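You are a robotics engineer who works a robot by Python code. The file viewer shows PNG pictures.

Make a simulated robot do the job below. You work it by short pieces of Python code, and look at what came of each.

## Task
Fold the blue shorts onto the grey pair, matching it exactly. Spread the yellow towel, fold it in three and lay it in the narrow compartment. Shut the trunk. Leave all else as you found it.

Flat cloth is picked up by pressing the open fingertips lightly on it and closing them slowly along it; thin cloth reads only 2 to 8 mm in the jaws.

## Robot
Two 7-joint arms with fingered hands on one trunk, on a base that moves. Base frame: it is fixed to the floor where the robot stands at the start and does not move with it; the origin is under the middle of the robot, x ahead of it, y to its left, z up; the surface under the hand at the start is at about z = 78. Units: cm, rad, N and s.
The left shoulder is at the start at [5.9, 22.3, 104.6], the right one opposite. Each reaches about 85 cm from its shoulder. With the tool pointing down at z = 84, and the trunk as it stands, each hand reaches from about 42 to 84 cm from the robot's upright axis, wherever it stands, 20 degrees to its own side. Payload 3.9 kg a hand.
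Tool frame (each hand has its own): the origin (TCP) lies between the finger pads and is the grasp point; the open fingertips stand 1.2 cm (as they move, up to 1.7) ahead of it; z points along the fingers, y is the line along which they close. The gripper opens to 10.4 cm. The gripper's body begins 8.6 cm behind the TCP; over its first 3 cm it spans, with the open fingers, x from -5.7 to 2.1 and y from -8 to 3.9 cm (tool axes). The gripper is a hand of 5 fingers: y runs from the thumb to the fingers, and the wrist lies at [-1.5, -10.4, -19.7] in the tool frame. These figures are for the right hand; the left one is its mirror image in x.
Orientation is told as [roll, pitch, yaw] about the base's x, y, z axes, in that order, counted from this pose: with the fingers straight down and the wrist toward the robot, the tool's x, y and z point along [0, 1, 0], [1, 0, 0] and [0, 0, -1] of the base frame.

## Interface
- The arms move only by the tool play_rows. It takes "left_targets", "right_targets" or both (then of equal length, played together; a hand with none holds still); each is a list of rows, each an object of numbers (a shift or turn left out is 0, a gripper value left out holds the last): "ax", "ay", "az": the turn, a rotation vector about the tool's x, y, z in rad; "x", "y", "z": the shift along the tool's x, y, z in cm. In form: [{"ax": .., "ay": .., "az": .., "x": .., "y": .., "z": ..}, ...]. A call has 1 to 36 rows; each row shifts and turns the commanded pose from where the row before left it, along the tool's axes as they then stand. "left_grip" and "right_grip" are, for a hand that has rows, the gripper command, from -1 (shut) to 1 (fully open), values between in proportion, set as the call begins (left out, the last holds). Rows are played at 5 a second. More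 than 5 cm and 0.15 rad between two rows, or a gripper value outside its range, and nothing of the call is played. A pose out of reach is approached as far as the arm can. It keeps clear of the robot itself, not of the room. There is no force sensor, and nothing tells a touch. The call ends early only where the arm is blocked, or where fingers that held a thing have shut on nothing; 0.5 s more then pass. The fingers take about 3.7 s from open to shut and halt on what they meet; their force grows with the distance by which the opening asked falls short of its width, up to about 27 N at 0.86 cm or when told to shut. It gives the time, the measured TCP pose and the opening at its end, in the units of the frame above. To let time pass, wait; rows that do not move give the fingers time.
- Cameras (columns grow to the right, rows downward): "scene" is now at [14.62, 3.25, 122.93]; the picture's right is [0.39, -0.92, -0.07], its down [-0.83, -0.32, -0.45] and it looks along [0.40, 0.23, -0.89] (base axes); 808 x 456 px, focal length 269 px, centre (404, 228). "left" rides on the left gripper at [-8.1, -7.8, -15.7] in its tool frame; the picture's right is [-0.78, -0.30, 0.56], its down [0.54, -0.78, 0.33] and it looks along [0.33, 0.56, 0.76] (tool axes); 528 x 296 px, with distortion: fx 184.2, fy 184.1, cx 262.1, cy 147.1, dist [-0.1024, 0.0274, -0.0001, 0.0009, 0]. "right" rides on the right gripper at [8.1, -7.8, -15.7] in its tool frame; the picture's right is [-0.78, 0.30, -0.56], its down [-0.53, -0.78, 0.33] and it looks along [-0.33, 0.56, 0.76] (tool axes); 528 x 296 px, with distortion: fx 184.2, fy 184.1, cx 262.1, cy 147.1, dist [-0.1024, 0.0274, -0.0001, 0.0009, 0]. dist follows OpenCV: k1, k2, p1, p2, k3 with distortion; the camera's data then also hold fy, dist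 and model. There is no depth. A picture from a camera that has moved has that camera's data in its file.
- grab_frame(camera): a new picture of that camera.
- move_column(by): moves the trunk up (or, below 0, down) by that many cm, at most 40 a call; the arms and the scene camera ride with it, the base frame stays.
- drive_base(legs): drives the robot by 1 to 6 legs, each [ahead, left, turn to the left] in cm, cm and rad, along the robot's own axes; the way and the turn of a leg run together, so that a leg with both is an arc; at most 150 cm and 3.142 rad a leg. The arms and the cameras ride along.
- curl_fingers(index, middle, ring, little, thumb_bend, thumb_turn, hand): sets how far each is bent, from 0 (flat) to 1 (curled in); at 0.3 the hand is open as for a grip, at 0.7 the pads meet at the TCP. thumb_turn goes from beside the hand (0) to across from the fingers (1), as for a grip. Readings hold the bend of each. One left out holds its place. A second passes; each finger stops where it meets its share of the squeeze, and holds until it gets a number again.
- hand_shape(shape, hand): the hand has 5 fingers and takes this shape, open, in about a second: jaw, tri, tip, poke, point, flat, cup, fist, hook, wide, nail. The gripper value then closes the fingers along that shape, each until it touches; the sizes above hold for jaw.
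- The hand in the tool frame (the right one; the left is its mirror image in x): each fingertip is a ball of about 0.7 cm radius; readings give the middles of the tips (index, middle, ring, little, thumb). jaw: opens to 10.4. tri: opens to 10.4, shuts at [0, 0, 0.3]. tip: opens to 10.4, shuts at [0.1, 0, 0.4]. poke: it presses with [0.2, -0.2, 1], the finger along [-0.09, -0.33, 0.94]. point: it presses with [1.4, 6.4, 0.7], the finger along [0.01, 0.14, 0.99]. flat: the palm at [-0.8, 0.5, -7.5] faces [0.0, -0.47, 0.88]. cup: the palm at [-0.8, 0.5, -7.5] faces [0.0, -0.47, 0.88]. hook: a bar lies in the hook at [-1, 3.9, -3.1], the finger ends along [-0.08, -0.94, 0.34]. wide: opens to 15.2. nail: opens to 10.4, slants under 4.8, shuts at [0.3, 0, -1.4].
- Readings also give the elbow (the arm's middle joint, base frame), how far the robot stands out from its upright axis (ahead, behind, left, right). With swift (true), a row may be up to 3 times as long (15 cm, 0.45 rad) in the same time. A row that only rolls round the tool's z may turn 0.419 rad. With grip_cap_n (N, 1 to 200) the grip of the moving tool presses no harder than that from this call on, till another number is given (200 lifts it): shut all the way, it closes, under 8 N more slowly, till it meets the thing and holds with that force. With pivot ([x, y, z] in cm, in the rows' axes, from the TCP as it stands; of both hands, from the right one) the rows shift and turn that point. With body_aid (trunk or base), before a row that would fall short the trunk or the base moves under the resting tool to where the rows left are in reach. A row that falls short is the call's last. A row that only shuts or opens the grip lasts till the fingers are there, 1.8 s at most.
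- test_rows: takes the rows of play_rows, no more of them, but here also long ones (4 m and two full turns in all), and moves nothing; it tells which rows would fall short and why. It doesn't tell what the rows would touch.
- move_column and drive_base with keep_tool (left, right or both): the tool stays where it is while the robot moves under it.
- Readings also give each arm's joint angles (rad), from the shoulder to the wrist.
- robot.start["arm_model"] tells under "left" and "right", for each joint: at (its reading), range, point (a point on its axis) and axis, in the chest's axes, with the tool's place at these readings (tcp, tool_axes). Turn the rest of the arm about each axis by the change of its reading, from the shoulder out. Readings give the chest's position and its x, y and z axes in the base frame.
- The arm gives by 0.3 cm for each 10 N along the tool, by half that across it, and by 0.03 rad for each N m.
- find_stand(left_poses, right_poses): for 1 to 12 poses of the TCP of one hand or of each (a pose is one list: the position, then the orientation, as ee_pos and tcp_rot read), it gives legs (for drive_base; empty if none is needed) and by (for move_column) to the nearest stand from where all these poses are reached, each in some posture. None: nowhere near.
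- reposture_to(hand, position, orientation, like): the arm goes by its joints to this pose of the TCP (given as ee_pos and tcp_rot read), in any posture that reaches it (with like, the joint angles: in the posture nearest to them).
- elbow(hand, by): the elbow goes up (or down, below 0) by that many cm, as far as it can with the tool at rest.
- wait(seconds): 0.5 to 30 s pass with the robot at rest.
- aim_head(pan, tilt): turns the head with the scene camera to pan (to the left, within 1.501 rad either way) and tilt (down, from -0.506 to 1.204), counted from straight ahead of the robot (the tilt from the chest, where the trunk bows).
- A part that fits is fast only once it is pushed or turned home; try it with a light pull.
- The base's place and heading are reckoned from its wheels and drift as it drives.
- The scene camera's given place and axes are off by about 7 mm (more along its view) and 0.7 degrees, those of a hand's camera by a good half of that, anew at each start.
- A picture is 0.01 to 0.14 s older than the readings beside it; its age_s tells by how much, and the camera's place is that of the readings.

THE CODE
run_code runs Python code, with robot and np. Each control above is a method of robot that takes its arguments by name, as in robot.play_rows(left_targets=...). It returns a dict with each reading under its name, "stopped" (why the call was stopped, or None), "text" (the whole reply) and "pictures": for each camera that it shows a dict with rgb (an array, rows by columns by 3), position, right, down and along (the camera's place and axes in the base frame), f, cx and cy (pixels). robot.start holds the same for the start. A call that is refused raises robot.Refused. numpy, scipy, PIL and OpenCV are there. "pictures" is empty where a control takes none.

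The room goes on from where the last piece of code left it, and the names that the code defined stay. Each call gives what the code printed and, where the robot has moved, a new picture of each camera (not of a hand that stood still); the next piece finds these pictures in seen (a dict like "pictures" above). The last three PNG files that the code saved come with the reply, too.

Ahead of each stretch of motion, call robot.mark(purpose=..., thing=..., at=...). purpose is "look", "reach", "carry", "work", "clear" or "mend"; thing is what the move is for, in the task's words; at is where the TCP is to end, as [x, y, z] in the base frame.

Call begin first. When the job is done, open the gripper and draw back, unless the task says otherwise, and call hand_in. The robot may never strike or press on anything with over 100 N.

Request:
begin()

```text
The code runs in /workdir/runs/start0.
t: 0.0
left_ee_pos: [42.45, 30.92, 99.84]
left_tcp_rot: [-0.002, 0.002, 0.002]
left_gripper_width: 10.36
left_shape: jaw
left_bend: [0.3, 0.3, 0.3, 0.3, 0.3, 0.97]
left_fingertips: [[-0.59, 5.84, 0.3], [1.12, 5.87, 0.37], [2.8, 6.05, 0.06], [4.24, 5.66, -1.83], [0.01, -5.95, 0.18]]
left_joint angles: [1.518, 1.271, -0.719, 2.224, 1.389, -1.712, 0.838]
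left_elbow: [17.0, 53.2, 103.6]
right_ee_pos: [43.69, -0.67, 98.77]
right_tcp_rot: [-0.002, 0.002, 0.0]
right_gripper_width: 10.36
right_shape: jaw
right_bend: [0.3, 0.3, 0.3, 0.3, 0.3, 0.97]
right_fingertips: [[0.61, 5.77, 0.25], [-1.13, 5.89, 0.39], [-2.77, 5.95, -0.02], [-4.24, 5.7, -1.94], [-0.01, -5.95, 0.23]]
right_joint angles: [2.117, 0.375, -1.466, 2.037, -1.796, 1.686, -1.506]
right_elbow: [34.9, -32.5, 116.2]
trunk travel left (down, up): [-17.1, 22.0]
robot x, y, heading: [-0.09, -0.02, 0.002]
stands out: [51.0, 42.0, 61.0, 38.0]
chest position: [2.16, 0.15, 105.26]
chest axes: [[0.9848, -0.0002, -0.1738], [0.0, 1.0, -0.0015], [0.1738, 0.0014, 0.9848]]
head pan, tilt: [0.403, 0.937]
at 0 s; pictures: scene, right, left
```

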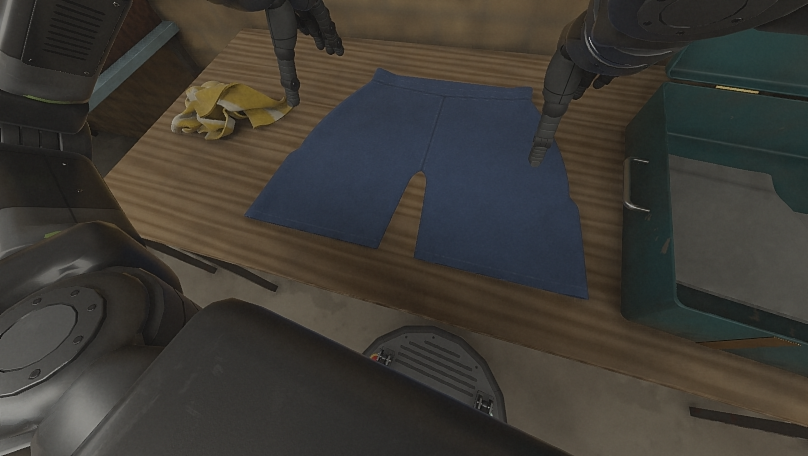

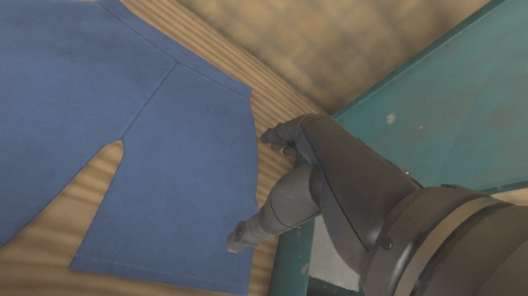

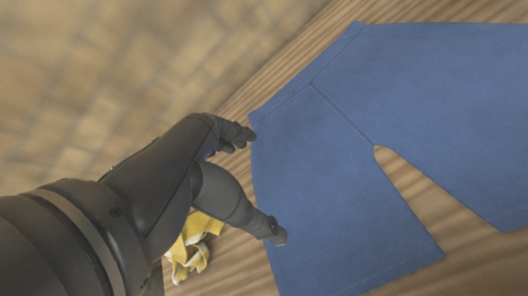

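```python
import pprint
s=robot.start
for k,v in s.items():
    if k not in('pictures','text'): print(k, v)
print({c:{k:v for k,v in p.items() if k!='rgb'} for c,p in s['pictures'].items()})
from PIL import Image
import cv2
im=Image.fromarray(s['pictures']['scene']['rgb']); im.resize((1616,912),Image.LANCZOS).save('s0.png')
print([m for m in dir(robot) if not m.startswith('_')])
```

```text
stopped None
t 0.0
left_ee_pos [42.45, 30.92, 99.84]
left_tcp_rot [-0.002, 0.002, 0.002]
left_gripper_width 10.36
left_shape jaw
left_bend [0.3, 0.3, 0.3, 0.3, 0.3, 0.97]
left_fingertips [[-0.59, 5.84, 0.3], [1.12, 5.87, 0.37], [2.8, 6.05, 0.06], [4.24, 5.66, -1.83], [0.01, -5.95, 0.18]]
left_joint angles [1.518, 1.271, -0.719, 2.224, 1.389, -1.712, 0.838]
left_elbow [17.0, 53.2, 103.6]
right_ee_pos [43.69, -0.67, 98.77]
right_tcp_rot [-0.002, 0.002, 0.0]
right_gripper_width 10.36
right_shape jaw
right_bend [0.3, 0.3, 0.3, 0.3, 0.3, 0.97]
right_fingertips [[0.61, 5.77, 0.25], [-1.13, 5.89, 0.39], [-2.77, 5.95, -0.02], [-4.24, 5.7, -1.94], [-0.01, -5.95, 0.23]]
right_joint angles [2.117, 0.375, -1.466, 2.037, -1.796, 1.686, -1.506]
right_elbow [34.9, -32.5, 116.2]
trunk travel left (down, up) [-17.1, 22.0]
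robot x, y, heading [-0.09, -0.02, 0.002]
stands out [51.0, 42.0, 61.0, 38.0]
chest position [2.16, 0.15, 105.26]
chest axes [[0.9848, -0.0002, -0.1738], [0.0, 1.0, -0.0015], [0.1738, 0.0014, 0.9848]]
head pan, tilt [0.403, 0.937]
arm_model {'left': {'at': [1.51826, 1.26973, -0.71838, 2.22268, 1.38928, -1.71182, 0.83706], 'range': [[-1.15192, 2.96706], [-0.40143, 2.56563], [-2.56563, 2.56563], [0.03491, 2.51327], [-2.86234, 2.86234], [-2.00713, 2.00713], [-3.00197, 3.00197]], 'point': [[3.83, 15.2, 0.06], [3.83, 22.15, 0.07], [6.74, 31.54, -0.06], [14.86, 53.05, 1.06], [19.52, 47.22, 7.53], [26.72, 32.1, 19.46], [30.75, 32.1, 15.71]], 'axis': [[0.0003, -1.0, -0.0014], [0.051, -0.0014, 0.9987], [-0.2959, -0.9551, 0.0138], [0.6845, -0.222, -0.6943], [-0.3501, 0.7353, -0.5803], [-0.5053, -0.6699, -0.544], [-0.7317, -0.0015, 0.6816]], 'slides': [False, False, False, False, False, False, False], 'tcp': [40.44, 30.63, 1.86], 'tool_axes': [[-0.0014, 1.0, 0.0007], [0.9847, 0.0013, 0.1742], [0.1742, 0.001, -0.9847]]}, 'right': {'at': [2.11656, 0.37559, -1.46555, 2.03715, -1.79664, 1.68634, -1.50587], 'range': [[-1.15192, 2.96706], [-0.40143, 2.56563], [-2.56563, 2.56563], [0.03491, 2.51327], [-2.86234, 2.86234], [-2.00713, 2.00713], [-3.00197, 3.00197]], 'point': [[3.84, -15.51, 0.02], [3.84, -22.46, 0.01], [11.65, -26.07, 4.76], [30.38, -32.64, 16.41], [30.79, -22.87, 17.85], [28.16, -2.49, 18.54], [32.18, -2.48, 14.79]], 'axis': [[0.0003, -1.0, -0.0014], [0.5204, 0.0014, -0.8539], [0.7945, -0.3673, 0.4836], [-0.5504, -0.0991, 0.829], [-0.1281, 0.9912, 0.0335], [-0.6808, -0.0633, -0.7297], [0.7311, 0.0011, -0.6822]], 'slides': [False, False, False, False, False, False, False], 'tcp': [41.87, -0.96, 0.93], 'tool_axes': [[0.0002, 1.0, 0.0019], [0.9849, -0.0005, 0.1733], [0.1733, 0.0018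, -0.9849]]}}
{'scene': {'position': array([ 14.62,   3.25, 122.93]), 'right': array([ 0.3863, -0.92  , -0.0668]), 'down': array([-0.8329, -0.3167, -0.4538]), 'along': array([ 0.3963,  0.231 , -0.8886]), 'f': 269.4, 'cx': 404.0, 'cy': 228.0, 'age_s': 0.047}, 'right': {'position': array([ 35.91,   7.56, 114.58]), 'right': array([ 0.2948, -0.7765,  0.5569]), 'down': array([-0.7791, -0.5328, -0.3304]), 'along': array([ 0.5533, -0.3364, -0.762 ]), 'f': 184.2, 'cx': 262.1, 'cy': 147.1, 'fy': 184.1, 'dist': array([-1.024e-01,  2.740e-02, -1.000e-04,  9.000e-04,  0.000e+00]), 'model': 'radial', 'age_s': 0.049}, 'left': {'position': array([ 34.76,  22.77, 115.63]), 'right': array([-0.2975, -0.7769, -0.5549]), 'down': array([-0.7765,  0.5351, -0.3329]), 'along': array([ 0.5556,  0.3318, -0.7623]), 'f': 184.2, 'cx': 262.1, 'cy': 147.1, 'fy': 184.1, 'dist': array([-1.024e-01,  2.740e-02, -1.000e-04,  9.000e-04,  0.000e+00]), 'model': 'radial', 'age_s': 0.024}}
['Refused', 'start']
at 0 s; pictures: s0.png
```

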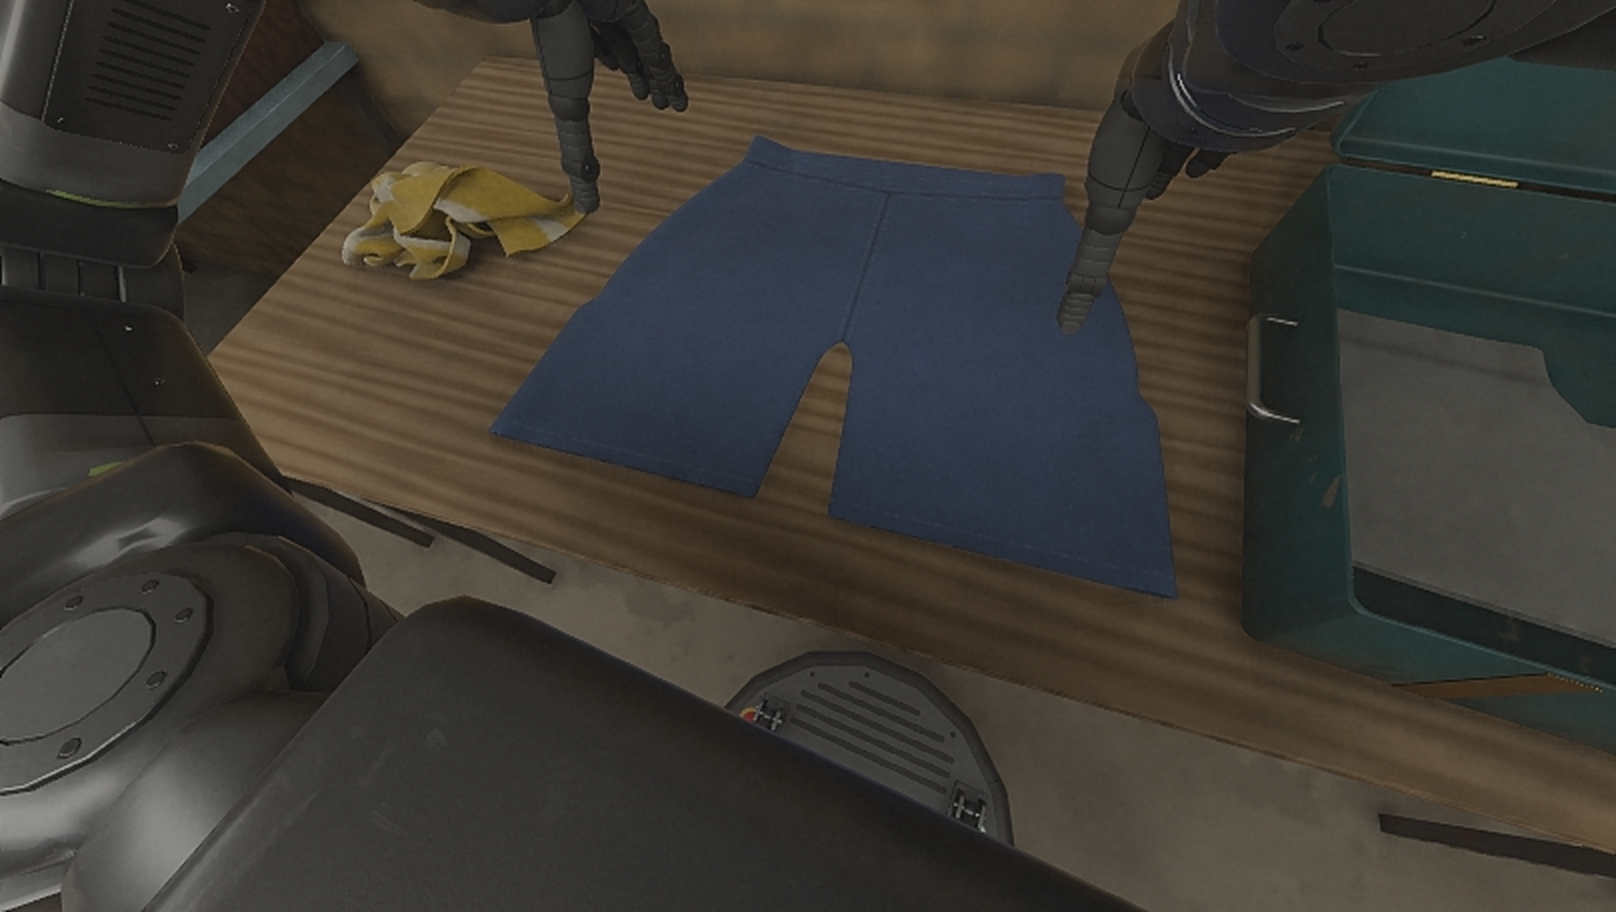

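```python
import numpy as np, cv2
from PIL import Image, ImageDraw
from scipy.spatial.transform import Rotation as Rot
np.set_printoptions(precision=2,suppress=True)
def ray(p,u,v):
    if 'dist' in p:
        K=np.array([[p['f'],0,p['cx']],[0,p['fy'],p['cy']],[0,0,1.]])
        xy=cv2.undistortPoints(np.array([[[u,v]]],float),K,np.array(p['dist']))[0,0]
    else: xy=[(u-p['cx'])/p['f'],(v-p['cy'])/p['f']]
    d=xy[0]*np.array(p['right'])+xy[1]*np.array(p['down'])+np.array(p['along'])
    return d/np.linalg.norm(d)
def onz(p,u,v,z=78.):
    d=ray(p,u,v); o=np.array(p['position']); return o+d*(z-o[2])/d[2]
def proj(p,P):
    P=np.atleast_2d(np.array(P,float))-np.array(p['position'])
    c=np.stack([P@np.array(p['right']),P@np.array(p['down']),P@np.array(p['along'])],1)
    x=c[:,0]/c[:,2]; y=c[:,1]/c[:,2]
    if 'dist' in p:
        k1,k2,p1,p2,k3=p['dist']; r2=x*x+y*y; g=1+k1*r2+k2*r2*r2+k3*r2**3
        x,y=x*g+2*p1*x*y+p2*(r2+2*x*x), y*g+p1*(r2+2*y*y)+2*p2*x*y
    uv=np.stack([x*p['f']+p['cx'],y*p.get('fy',p['f'])+p['cy']],1)
    uv[c[:,2]<=0.1]=-1e4
    return uv
def tri(obs):
    A=np.zeros((3,3));b=np.zeros(3)
    for p,u,v in obs:
        d=ray(p,u,v);M=np.eye(3)-np.outer(d,d);A+=M;b+=M@np.array(p['position'])
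    X=np.linalg.solve(A,b)
    return X,[np.round(proj(p,X)[0]-[u,v],1) for p,u,v in obs]
def bright(rgb,g=0.7):
    return (255*(rgb/255.)**g).astype(np.uint8)
def big(p,name,box=None,sc=2,g=0.75):
    im=Image.fromarray(bright(p['rgb'],g))
    if box: im=im.crop(box)
    im.resize((int(im.width*sc),int(im.height*sc)),Image.LANCZOS).save(name)
def ortho(p,name,x0,x1,y0,y1,z=78.,sc=12,g=0.75,grid=5,marks=None):
    xs=x1-np.arange(int((x1-x0)*sc))/sc; ys=y1-np.arange(int((y1-y0)*sc))/sc
    X,Y=np.meshgrid(xs,ys,indexing='ij')
    uv=proj(p,np.stack([X.ravel(),Y.ravel(),np.full(X.size,z)],1)).reshape(X.shape+(2,)).astype(np.float32)
    o=cv2.remap(bright(p['rgb'],g),uv[...,0],uv[...,1],cv2.INTER_CUBIC)
    im=Image.fromarray(o);d=ImageDraw.Draw(im,'RGBA')
    if grid:
        for x in np.arange(np.ceil(x0/grid)*grid,x1,grid):
            r=(x1-x)*sc;d.line([(0,r),(im.width,r)],fill=(255,255,255,45));d.text((2,r-11),'%g'%x,fill=(255,255,0,255))
        for y in np.arange(np.ceil(y0/grid)*grid,y1,grid):
            c=(y1-y)*sc;d.line([(c,0),(c,im.height)],fill=(255,255,255,45));d.text((c+2,2),'%g'%y,fill=(255,255,0,255))
    if marks is not None:
        for m in marks:
            r=(x1-m[0])*sc;c=(y1-m[1])*sc;d.ellipse([c-3,r-3,c+3,r+3],outline=(255,0,0,255))
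    if name: im.save(name)
    return im
P0=robot.start['pictures']
robot.mark(purpose='look',thing='trunk',at=[43.7,-0.7,98.8])
r=robot.aim_head(pan=-0.7,tilt=0.85)
print(r['text'])
P1=r['pictures']; print(P1.keys())
p1=robot.grab_frame(camera='scene')
print(p1.keys())
```

```text
t: 1.7
left_ee_pos: [42.44, 30.93, 99.83]
left_tcp_rot: [-0.003, 0.002, 0.002]
left_gripper_width: 10.36
left_shape: jaw
left_bend: [0.3, 0.3, 0.3, 0.3, 0.3, 0.97]
left_fingertips: [[-0.59, 5.84, 0.3], [1.12, 5.87, 0.37], [2.8, 6.05, 0.06], [4.24, 5.66, -1.83], [0.01, -5.95, 0.18]]
left_joint angles: [1.517, 1.271, -0.717, 2.222, 1.391, -1.71, 0.838]
left_elbow: [16.9, 53.2, 103.6]
right_ee_pos: [43.66, -0.67, 98.77]
right_tcp_rot: [-0.002, 0.003, 0.0]
right_gripper_width: 10.36
right_shape: jaw
right_bend: [0.3, 0.3, 0.3, 0.3, 0.3, 0.97]
right_fingertips: [[0.61, 5.77, 0.25], [-1.13, 5.89, 0.39], [-2.77, 5.95, -0.02], [-4.24, 5.7, -1.94], [-0.01, -5.95, 0.23]]
right_joint angles: [2.117, 0.375, -1.466, 2.037, -1.796, 1.688, -1.506]
right_elbow: [34.9, -32.4, 116.2]
trunk travel left (down, up): [-17.1, 22.0]
robot x, y, heading: [-0.09, -0.02, 0.002]
stands out: [51.0, 42.0, 61.0, 38.0]
chest position: [2.15, 0.15, 105.26]
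chest axes: [[0.9848, -0.0002, -0.1738], [0.0, 1.0, -0.0014], [0.1738, 0.0014, 0.9848]]
head pan, tilt: [-0.698, 0.852]
dict_keys([])
dict_keys(['stopped', 'text', 'taken', 'pictures'])
at 2 s; pictures: scene
```

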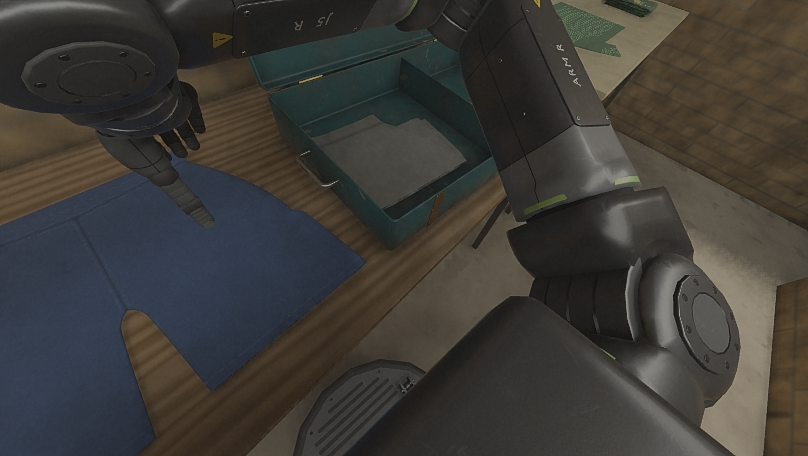

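```python
S1=p1['pictures']['scene']; S0=P0['scene']
big(S1,'a.png',(230,0,560,260),4)
ortho(S0,'b.png',15,85,-30,90,78,12)
ortho(S1,'c.png',15,85,-80,10,79,14)
print({k:v for k,v in S1.items() if k!='rgb'})
```

```text
{'position': array([ 13.95,  -5.19, 123.76]), 'right': array([-0.63, -0.77,  0.11]), 'down': array([-0.68,  0.48, -0.55]), 'along': array([ 0.37, -0.42, -0.83]), 'f': 269.4, 'cx': 404.0, 'cy': 228.0, 'age_s': 0.026}
at 2 s; pictures: a.png, b.png, c.png
```

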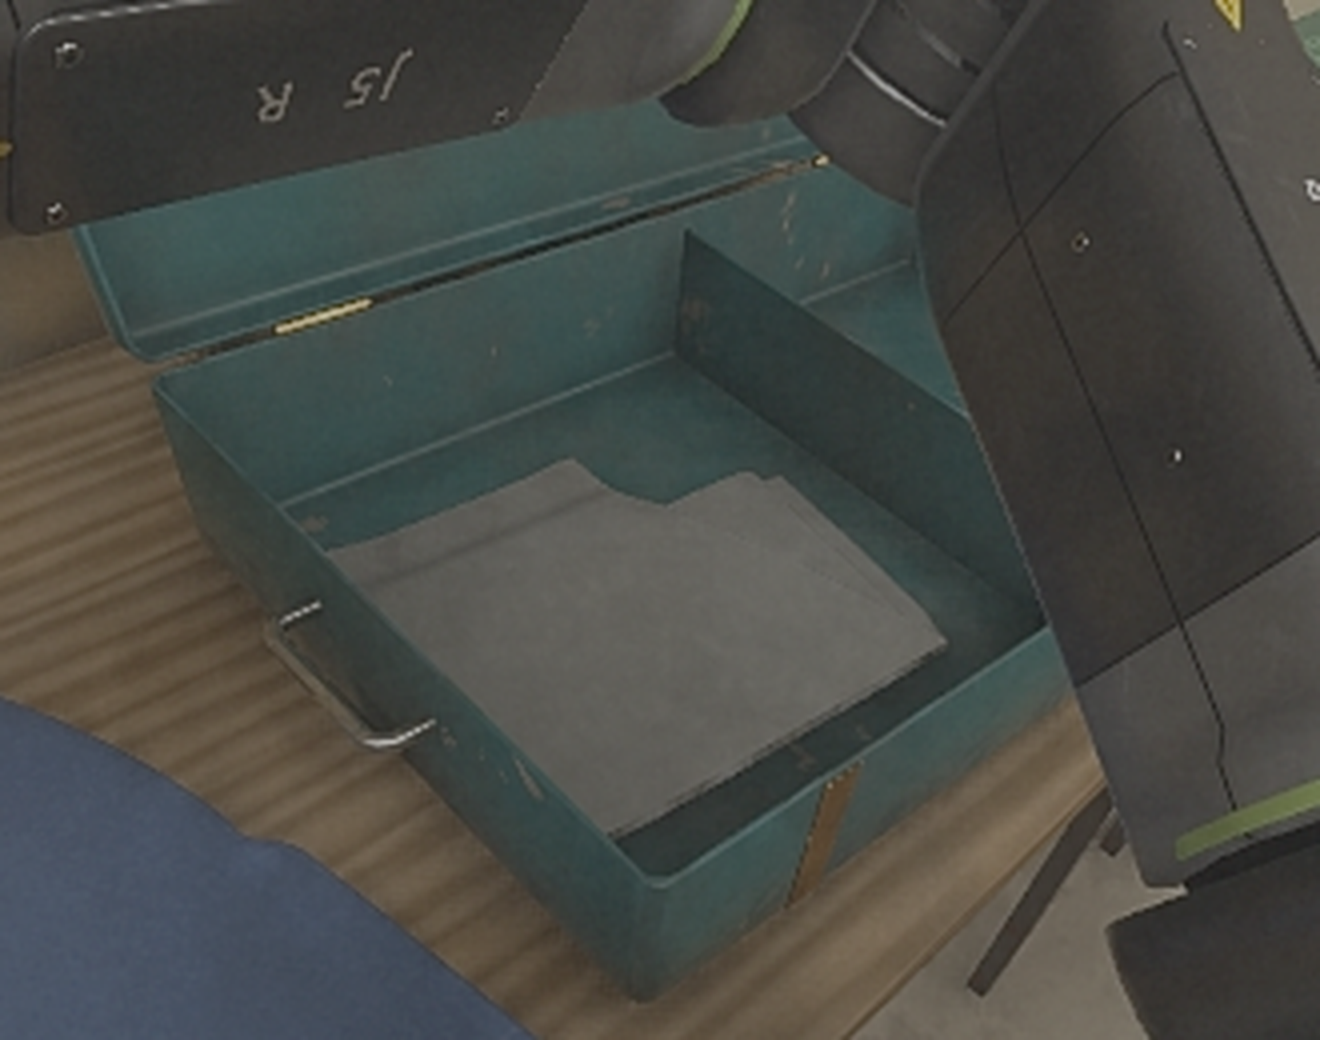

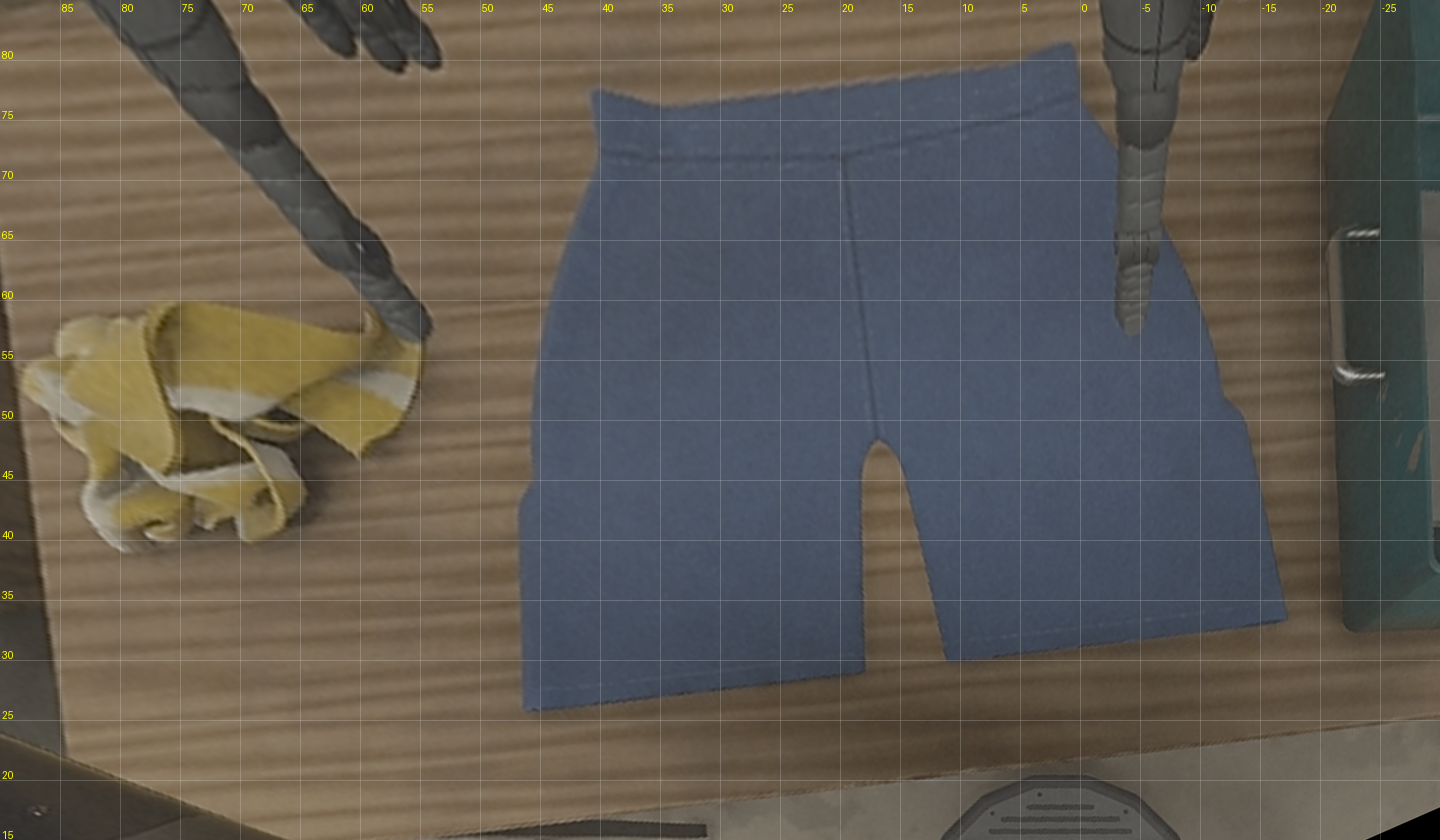

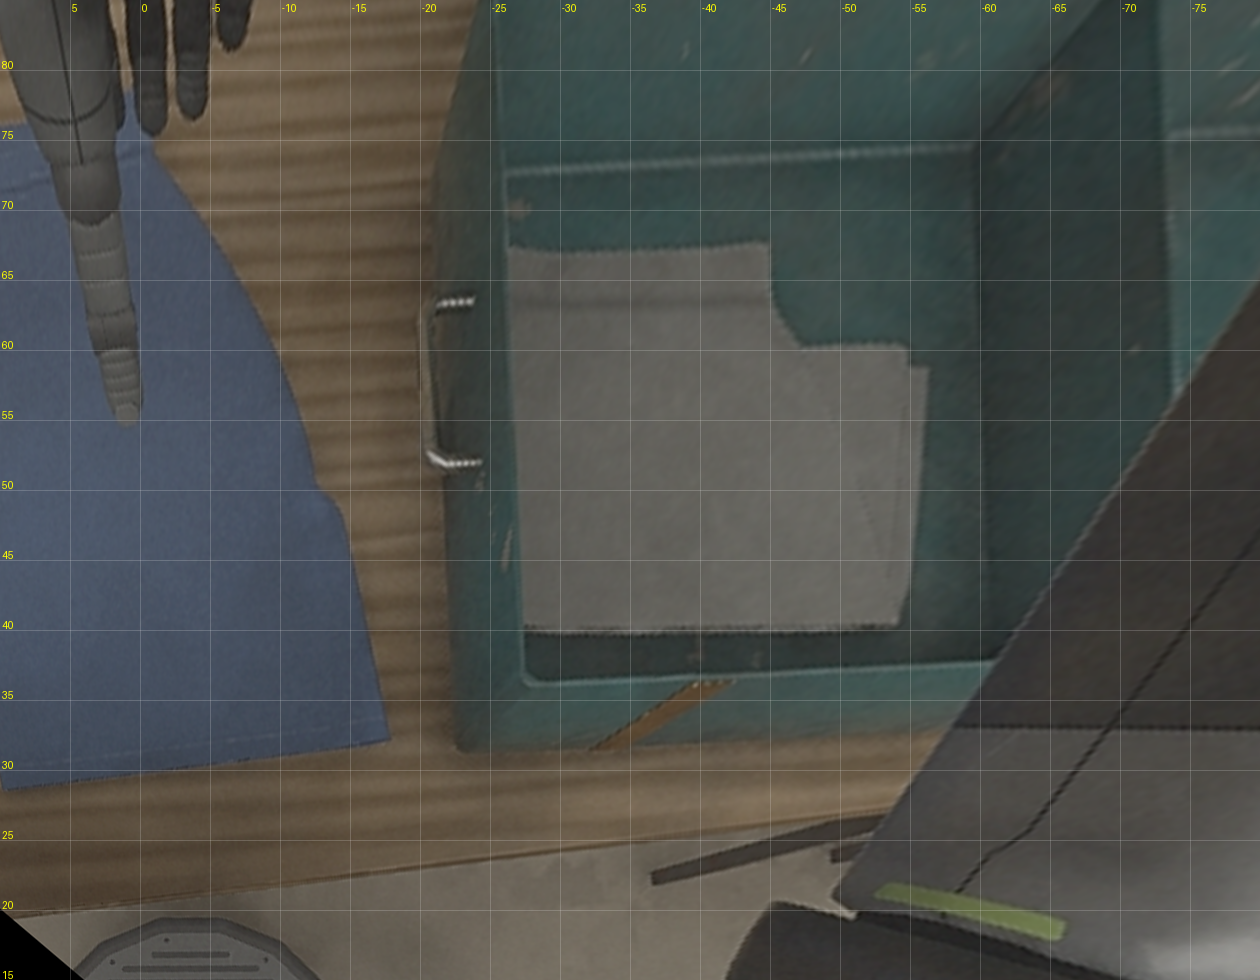

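```python
acc=np.mean([robot.grab_frame(camera='scene')['pictures']['scene']['rgb'].astype(float) for i in range(6)],0)
def enh(rgb,box,sc,name,lo=2,hi=99.5):
    a=rgb[box[1]:box[3],box[0]:box[2]].astype(float)
    l,h=np.percentile(a,lo),np.percentile(a,hi)
    a=np.clip((a-l)/(h-l),0,1)*255
    im=Image.fromarray(a.astype(np.uint8)); im.resize((int(im.width*sc),int(im.height*sc)),Image.BICUBIC).save(name)
enh(acc,(305,105,480,220),8,'a.png')
enh(S0['rgb'],(660,130,808,330),5,'b.png')
```

```text
at 2 s; pictures: a.png, b.png
```

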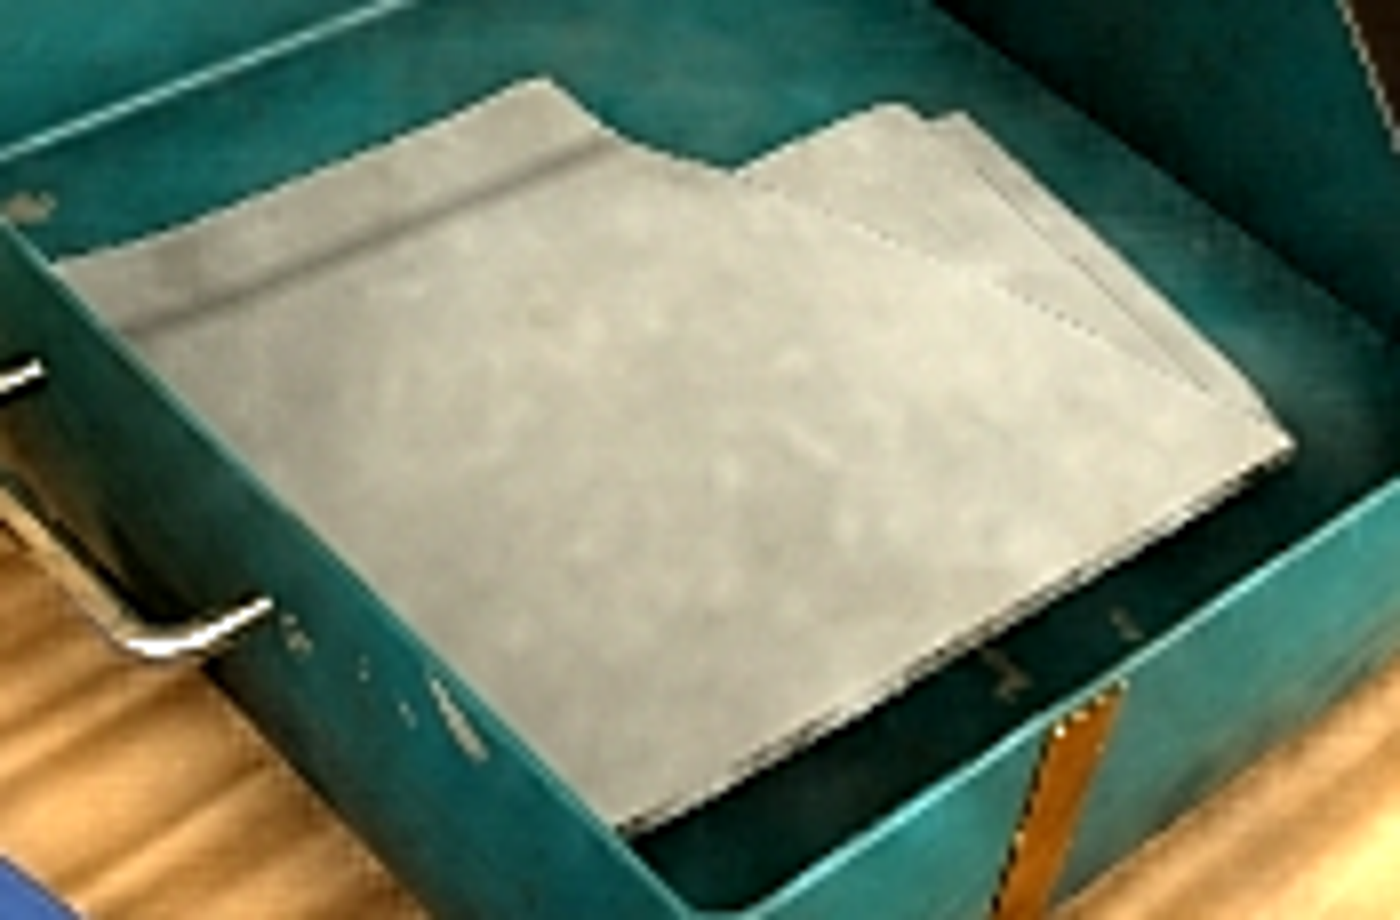

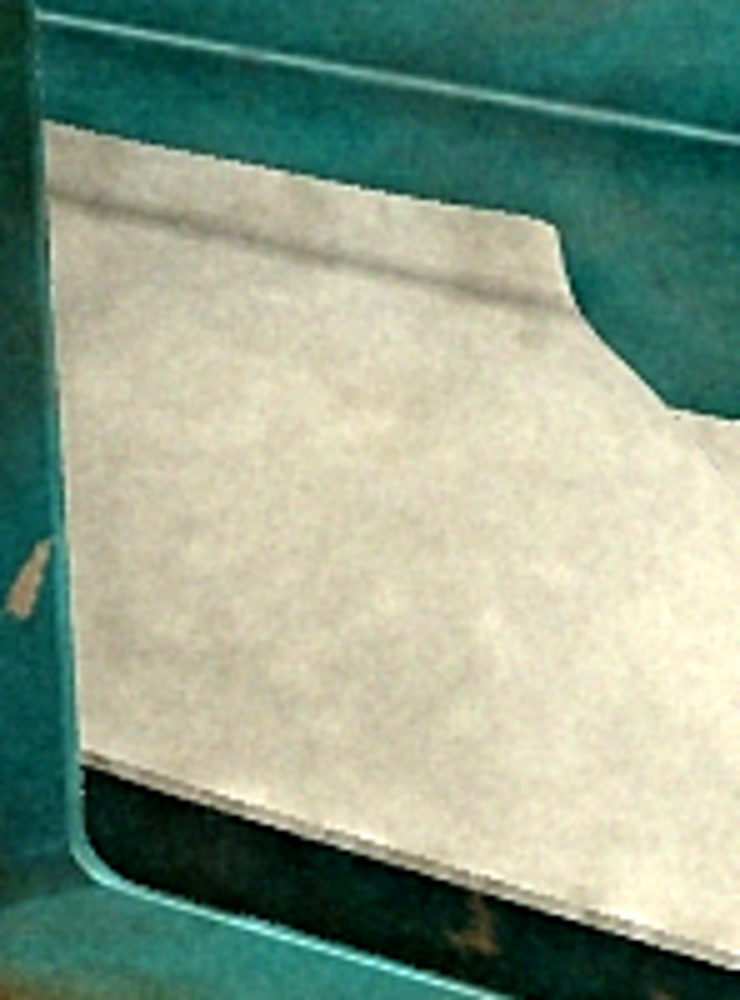

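```python
acc=np.mean([robot.grab_frame(camera='scene')['pictures']['scene']['rgb'].astype(float) for i in range(24)],0)
S1m=dict(S1);S1m['rgb']=acc
import matplotlib
```

```text
Traceback (most recent call last):
  File "code5", line 4, in <module>
    import matplotlib
ModuleNotFoundError: No module named 'matplotlib'
at 2 s; pictures: none, as the robot has not moved
```

```python
def enh2(rgb,box,sc,name,l,h,mode=Image.LANCZOS):
    a=rgb[box[1]:box[3],box[0]:box[2],0].astype(float)
    a=np.clip((a-l)/(h-l),0,1)*255
    im=Image.fromarray(a.astype(np.uint8)); im.resize((int(im.width*sc),int(im.height*sc)),mode).save(name)
print(acc[150,400],acc[140,440],acc[190,420])
enh2(acc,(360,108,475,175),12,'a.png',55,85)
enh2(acc,(378,150,475,215),12,'b.png',10,90)
enh2(S0['rgb'],(670,270,808,330),10,'c.png',10,90)
```

```text
[74.96 73.67 67.71] [77.71 76.58 71.08] [26.04 29.38 27.38]
at 2 s; pictures: a.png, b.png, c.png
```

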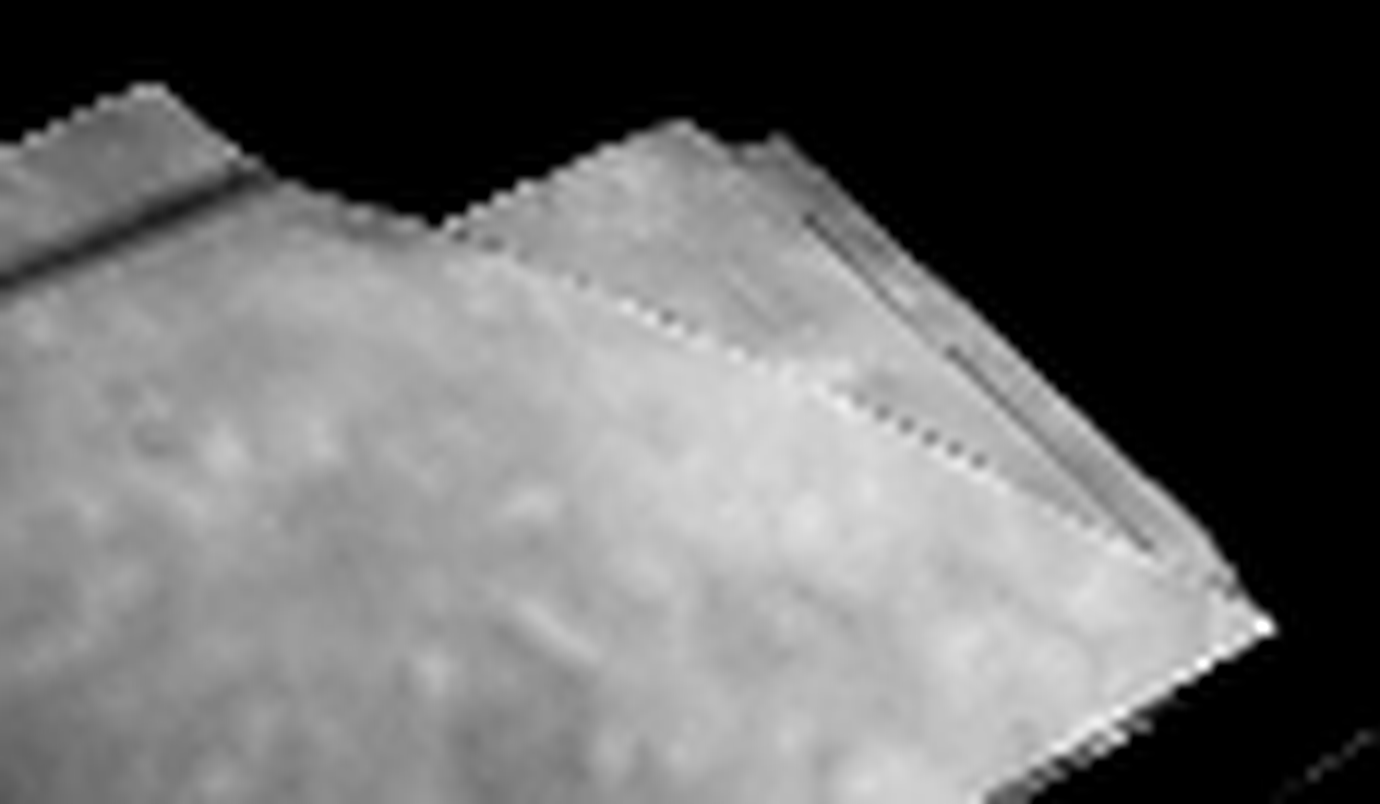

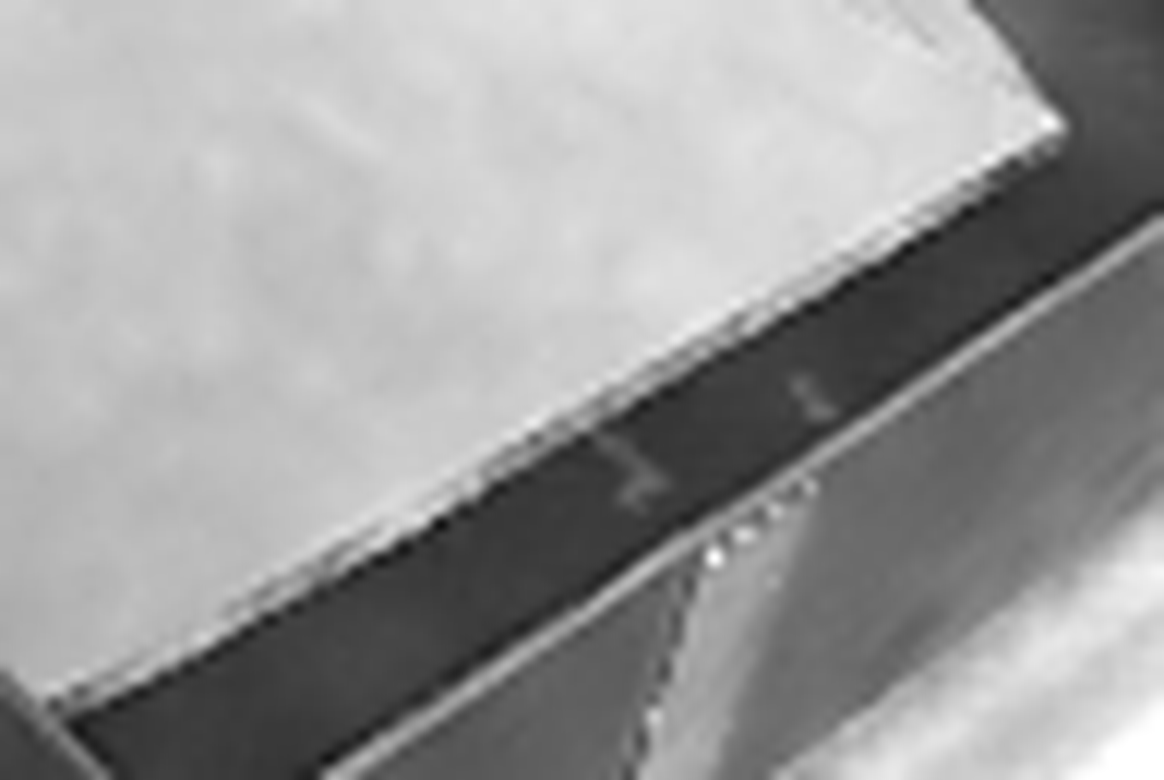

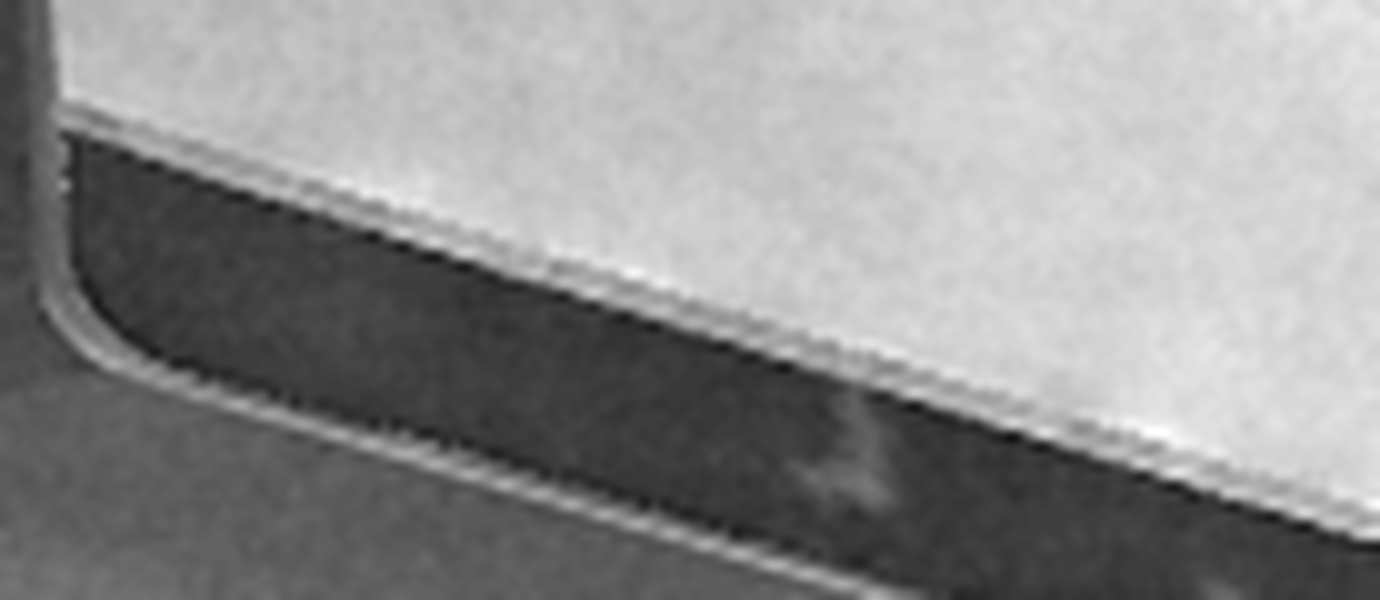

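```python
ortho(P0['left'],'a.png',15,95,-25,90,78,10,g=1)
ortho(P0['right'],'b.png',15,95,-35,60,78,10,g=1)
ortho(S0,'c.png',5,115,-40,100,78,8)
for uv in [(277,288),(216,270),(692,412),(808,437)]: print(uv,onz(S0,*uv,0))
for uv in [(476,248),(508,213)]: print(uv,onz(S1,*uv,0))
```

```text
(277, 288) [18.3  79.48  0.  ]
(216, 270) [ 14.2  114.18   0.  ]
(692, 412) [ 37.89 -90.53   0.  ]
(808, 437) [  44.82 -124.59    0.  ]
(476, 248) [ 35.66 -92.84   0.  ]
(508, 213) [  40.31 -127.94    0.  ]
at 2 s; pictures: a.png, b.png, c.png
```

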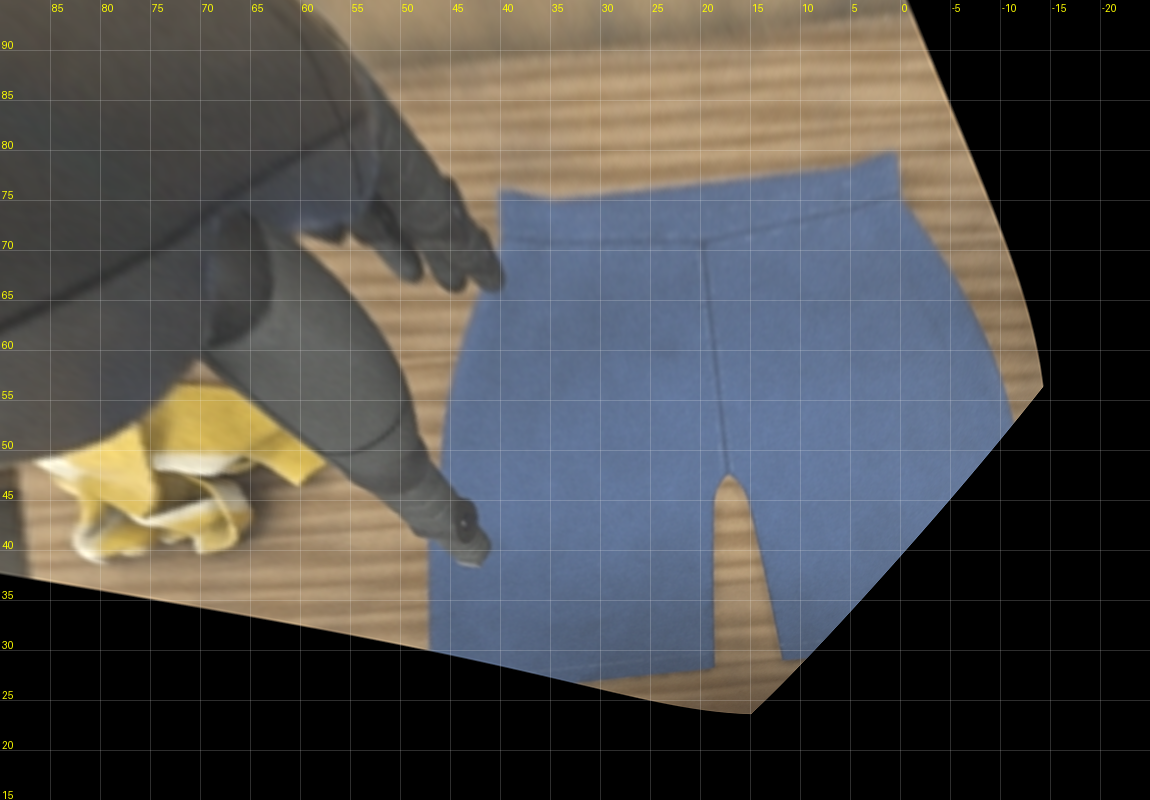

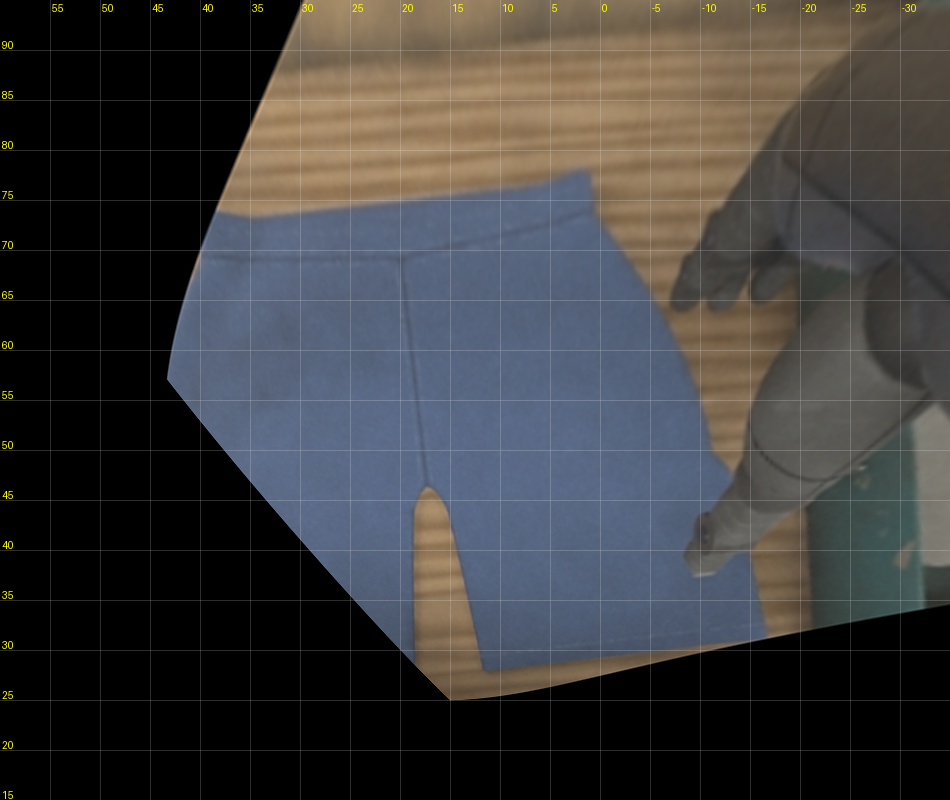

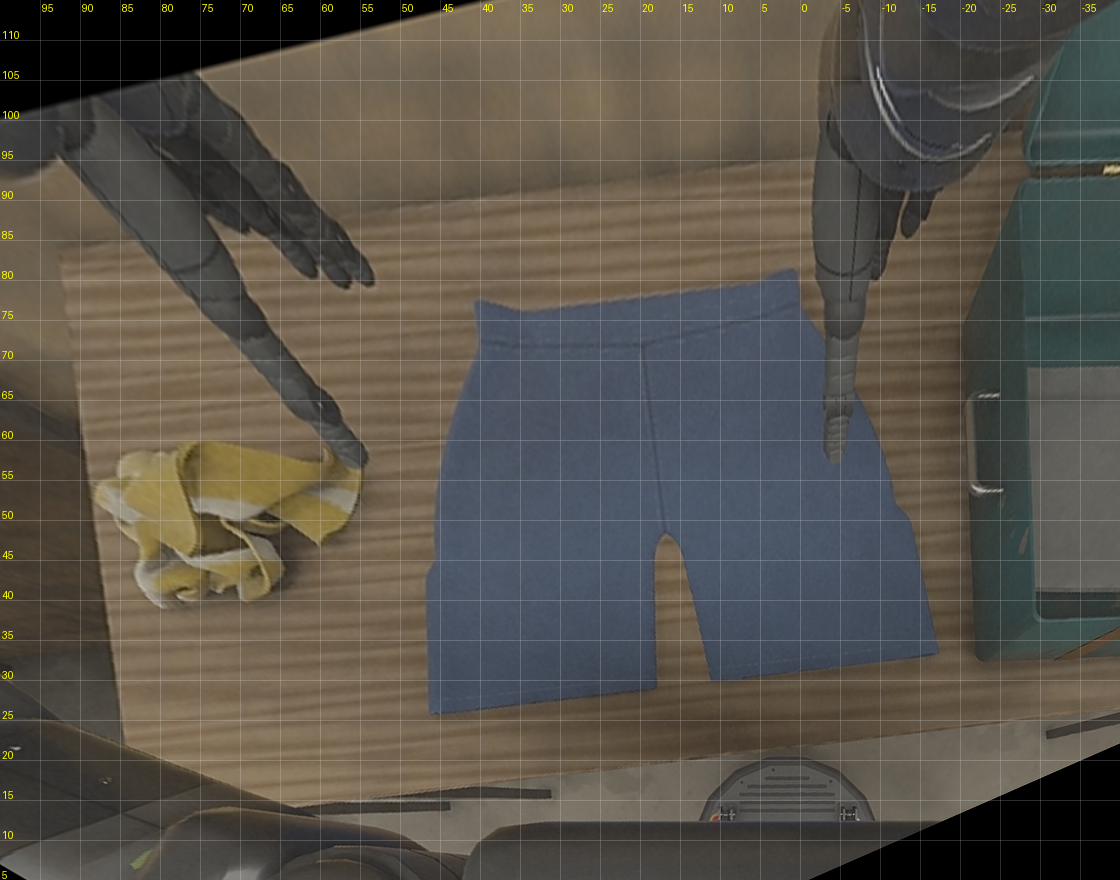

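```python
from scipy.optimize import least_squares
def Rtool(rpy):
    R0=np.array([[0,1,0],[1,0,0],[0,0,-1.]]).T
    return Rot.from_euler('xyz',rpy).as_matrix()@R0
def pose(r,h): return np.array(r[h+'_ee_pos'],float),Rtool(r[h+'_tcp_rot'])
def tips(r,h):
    p,R=pose(r,h); return p+np.array(r[h+'_fingertips'])@R.T
st=robot.start
def draw(p,pts,name,box=None,sc=3,rad=0.7,g=0.7):
    im=Image.fromarray(bright(p['rgb'],g))
    if box is None: box=(0,0,im.width,im.height)
    im=im.crop(box); im=im.resize((int(im.width*sc),int(im.height*sc)),Image.LANCZOS); d=ImageDraw.Draw(im)
    for P in pts:
        uv=proj(p,P)[0]; z=(np.array(P)-p['position'])@p['along']; rr=rad*p['f']/z*sc
        c=(uv-np.array(box[:2])+0.5)*sc
        d.ellipse([c[0]-rr,c[1]-rr,c[0]+rr,c[1]+rr],outline=(255,0,0))
    if name: im.save(name)
    return im
def mont(ims,name,cols=None):
    cols=cols or len(ims); w=max(i.width for i in ims);h=max(i.height for i in ims)
    M=Image.new('RGB',(w*cols,h*((len(ims)+cols-1)//cols)))
    for k,i in enumerate(ims): M.paste(i,((k%cols)*w,(k//cols)*h))
    M.save(name)
TL,TR=tips(st,'left'),tips(st,'right')
mont([draw(S0,TL,None,(270,20,360,120),6),draw(S0,TR,None,(510,80,600,180),6),draw(S1,TR,None,(150,130,240,230),6)],'a.png')
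mont([draw(P0['left'],TL,None,(200,110,310,260),5,g=1),draw(P0['right'],TR,None,(210,110,320,260),5,g=1)],'b.png')
```

```text
at 2 s; pictures: a.png, b.png
```

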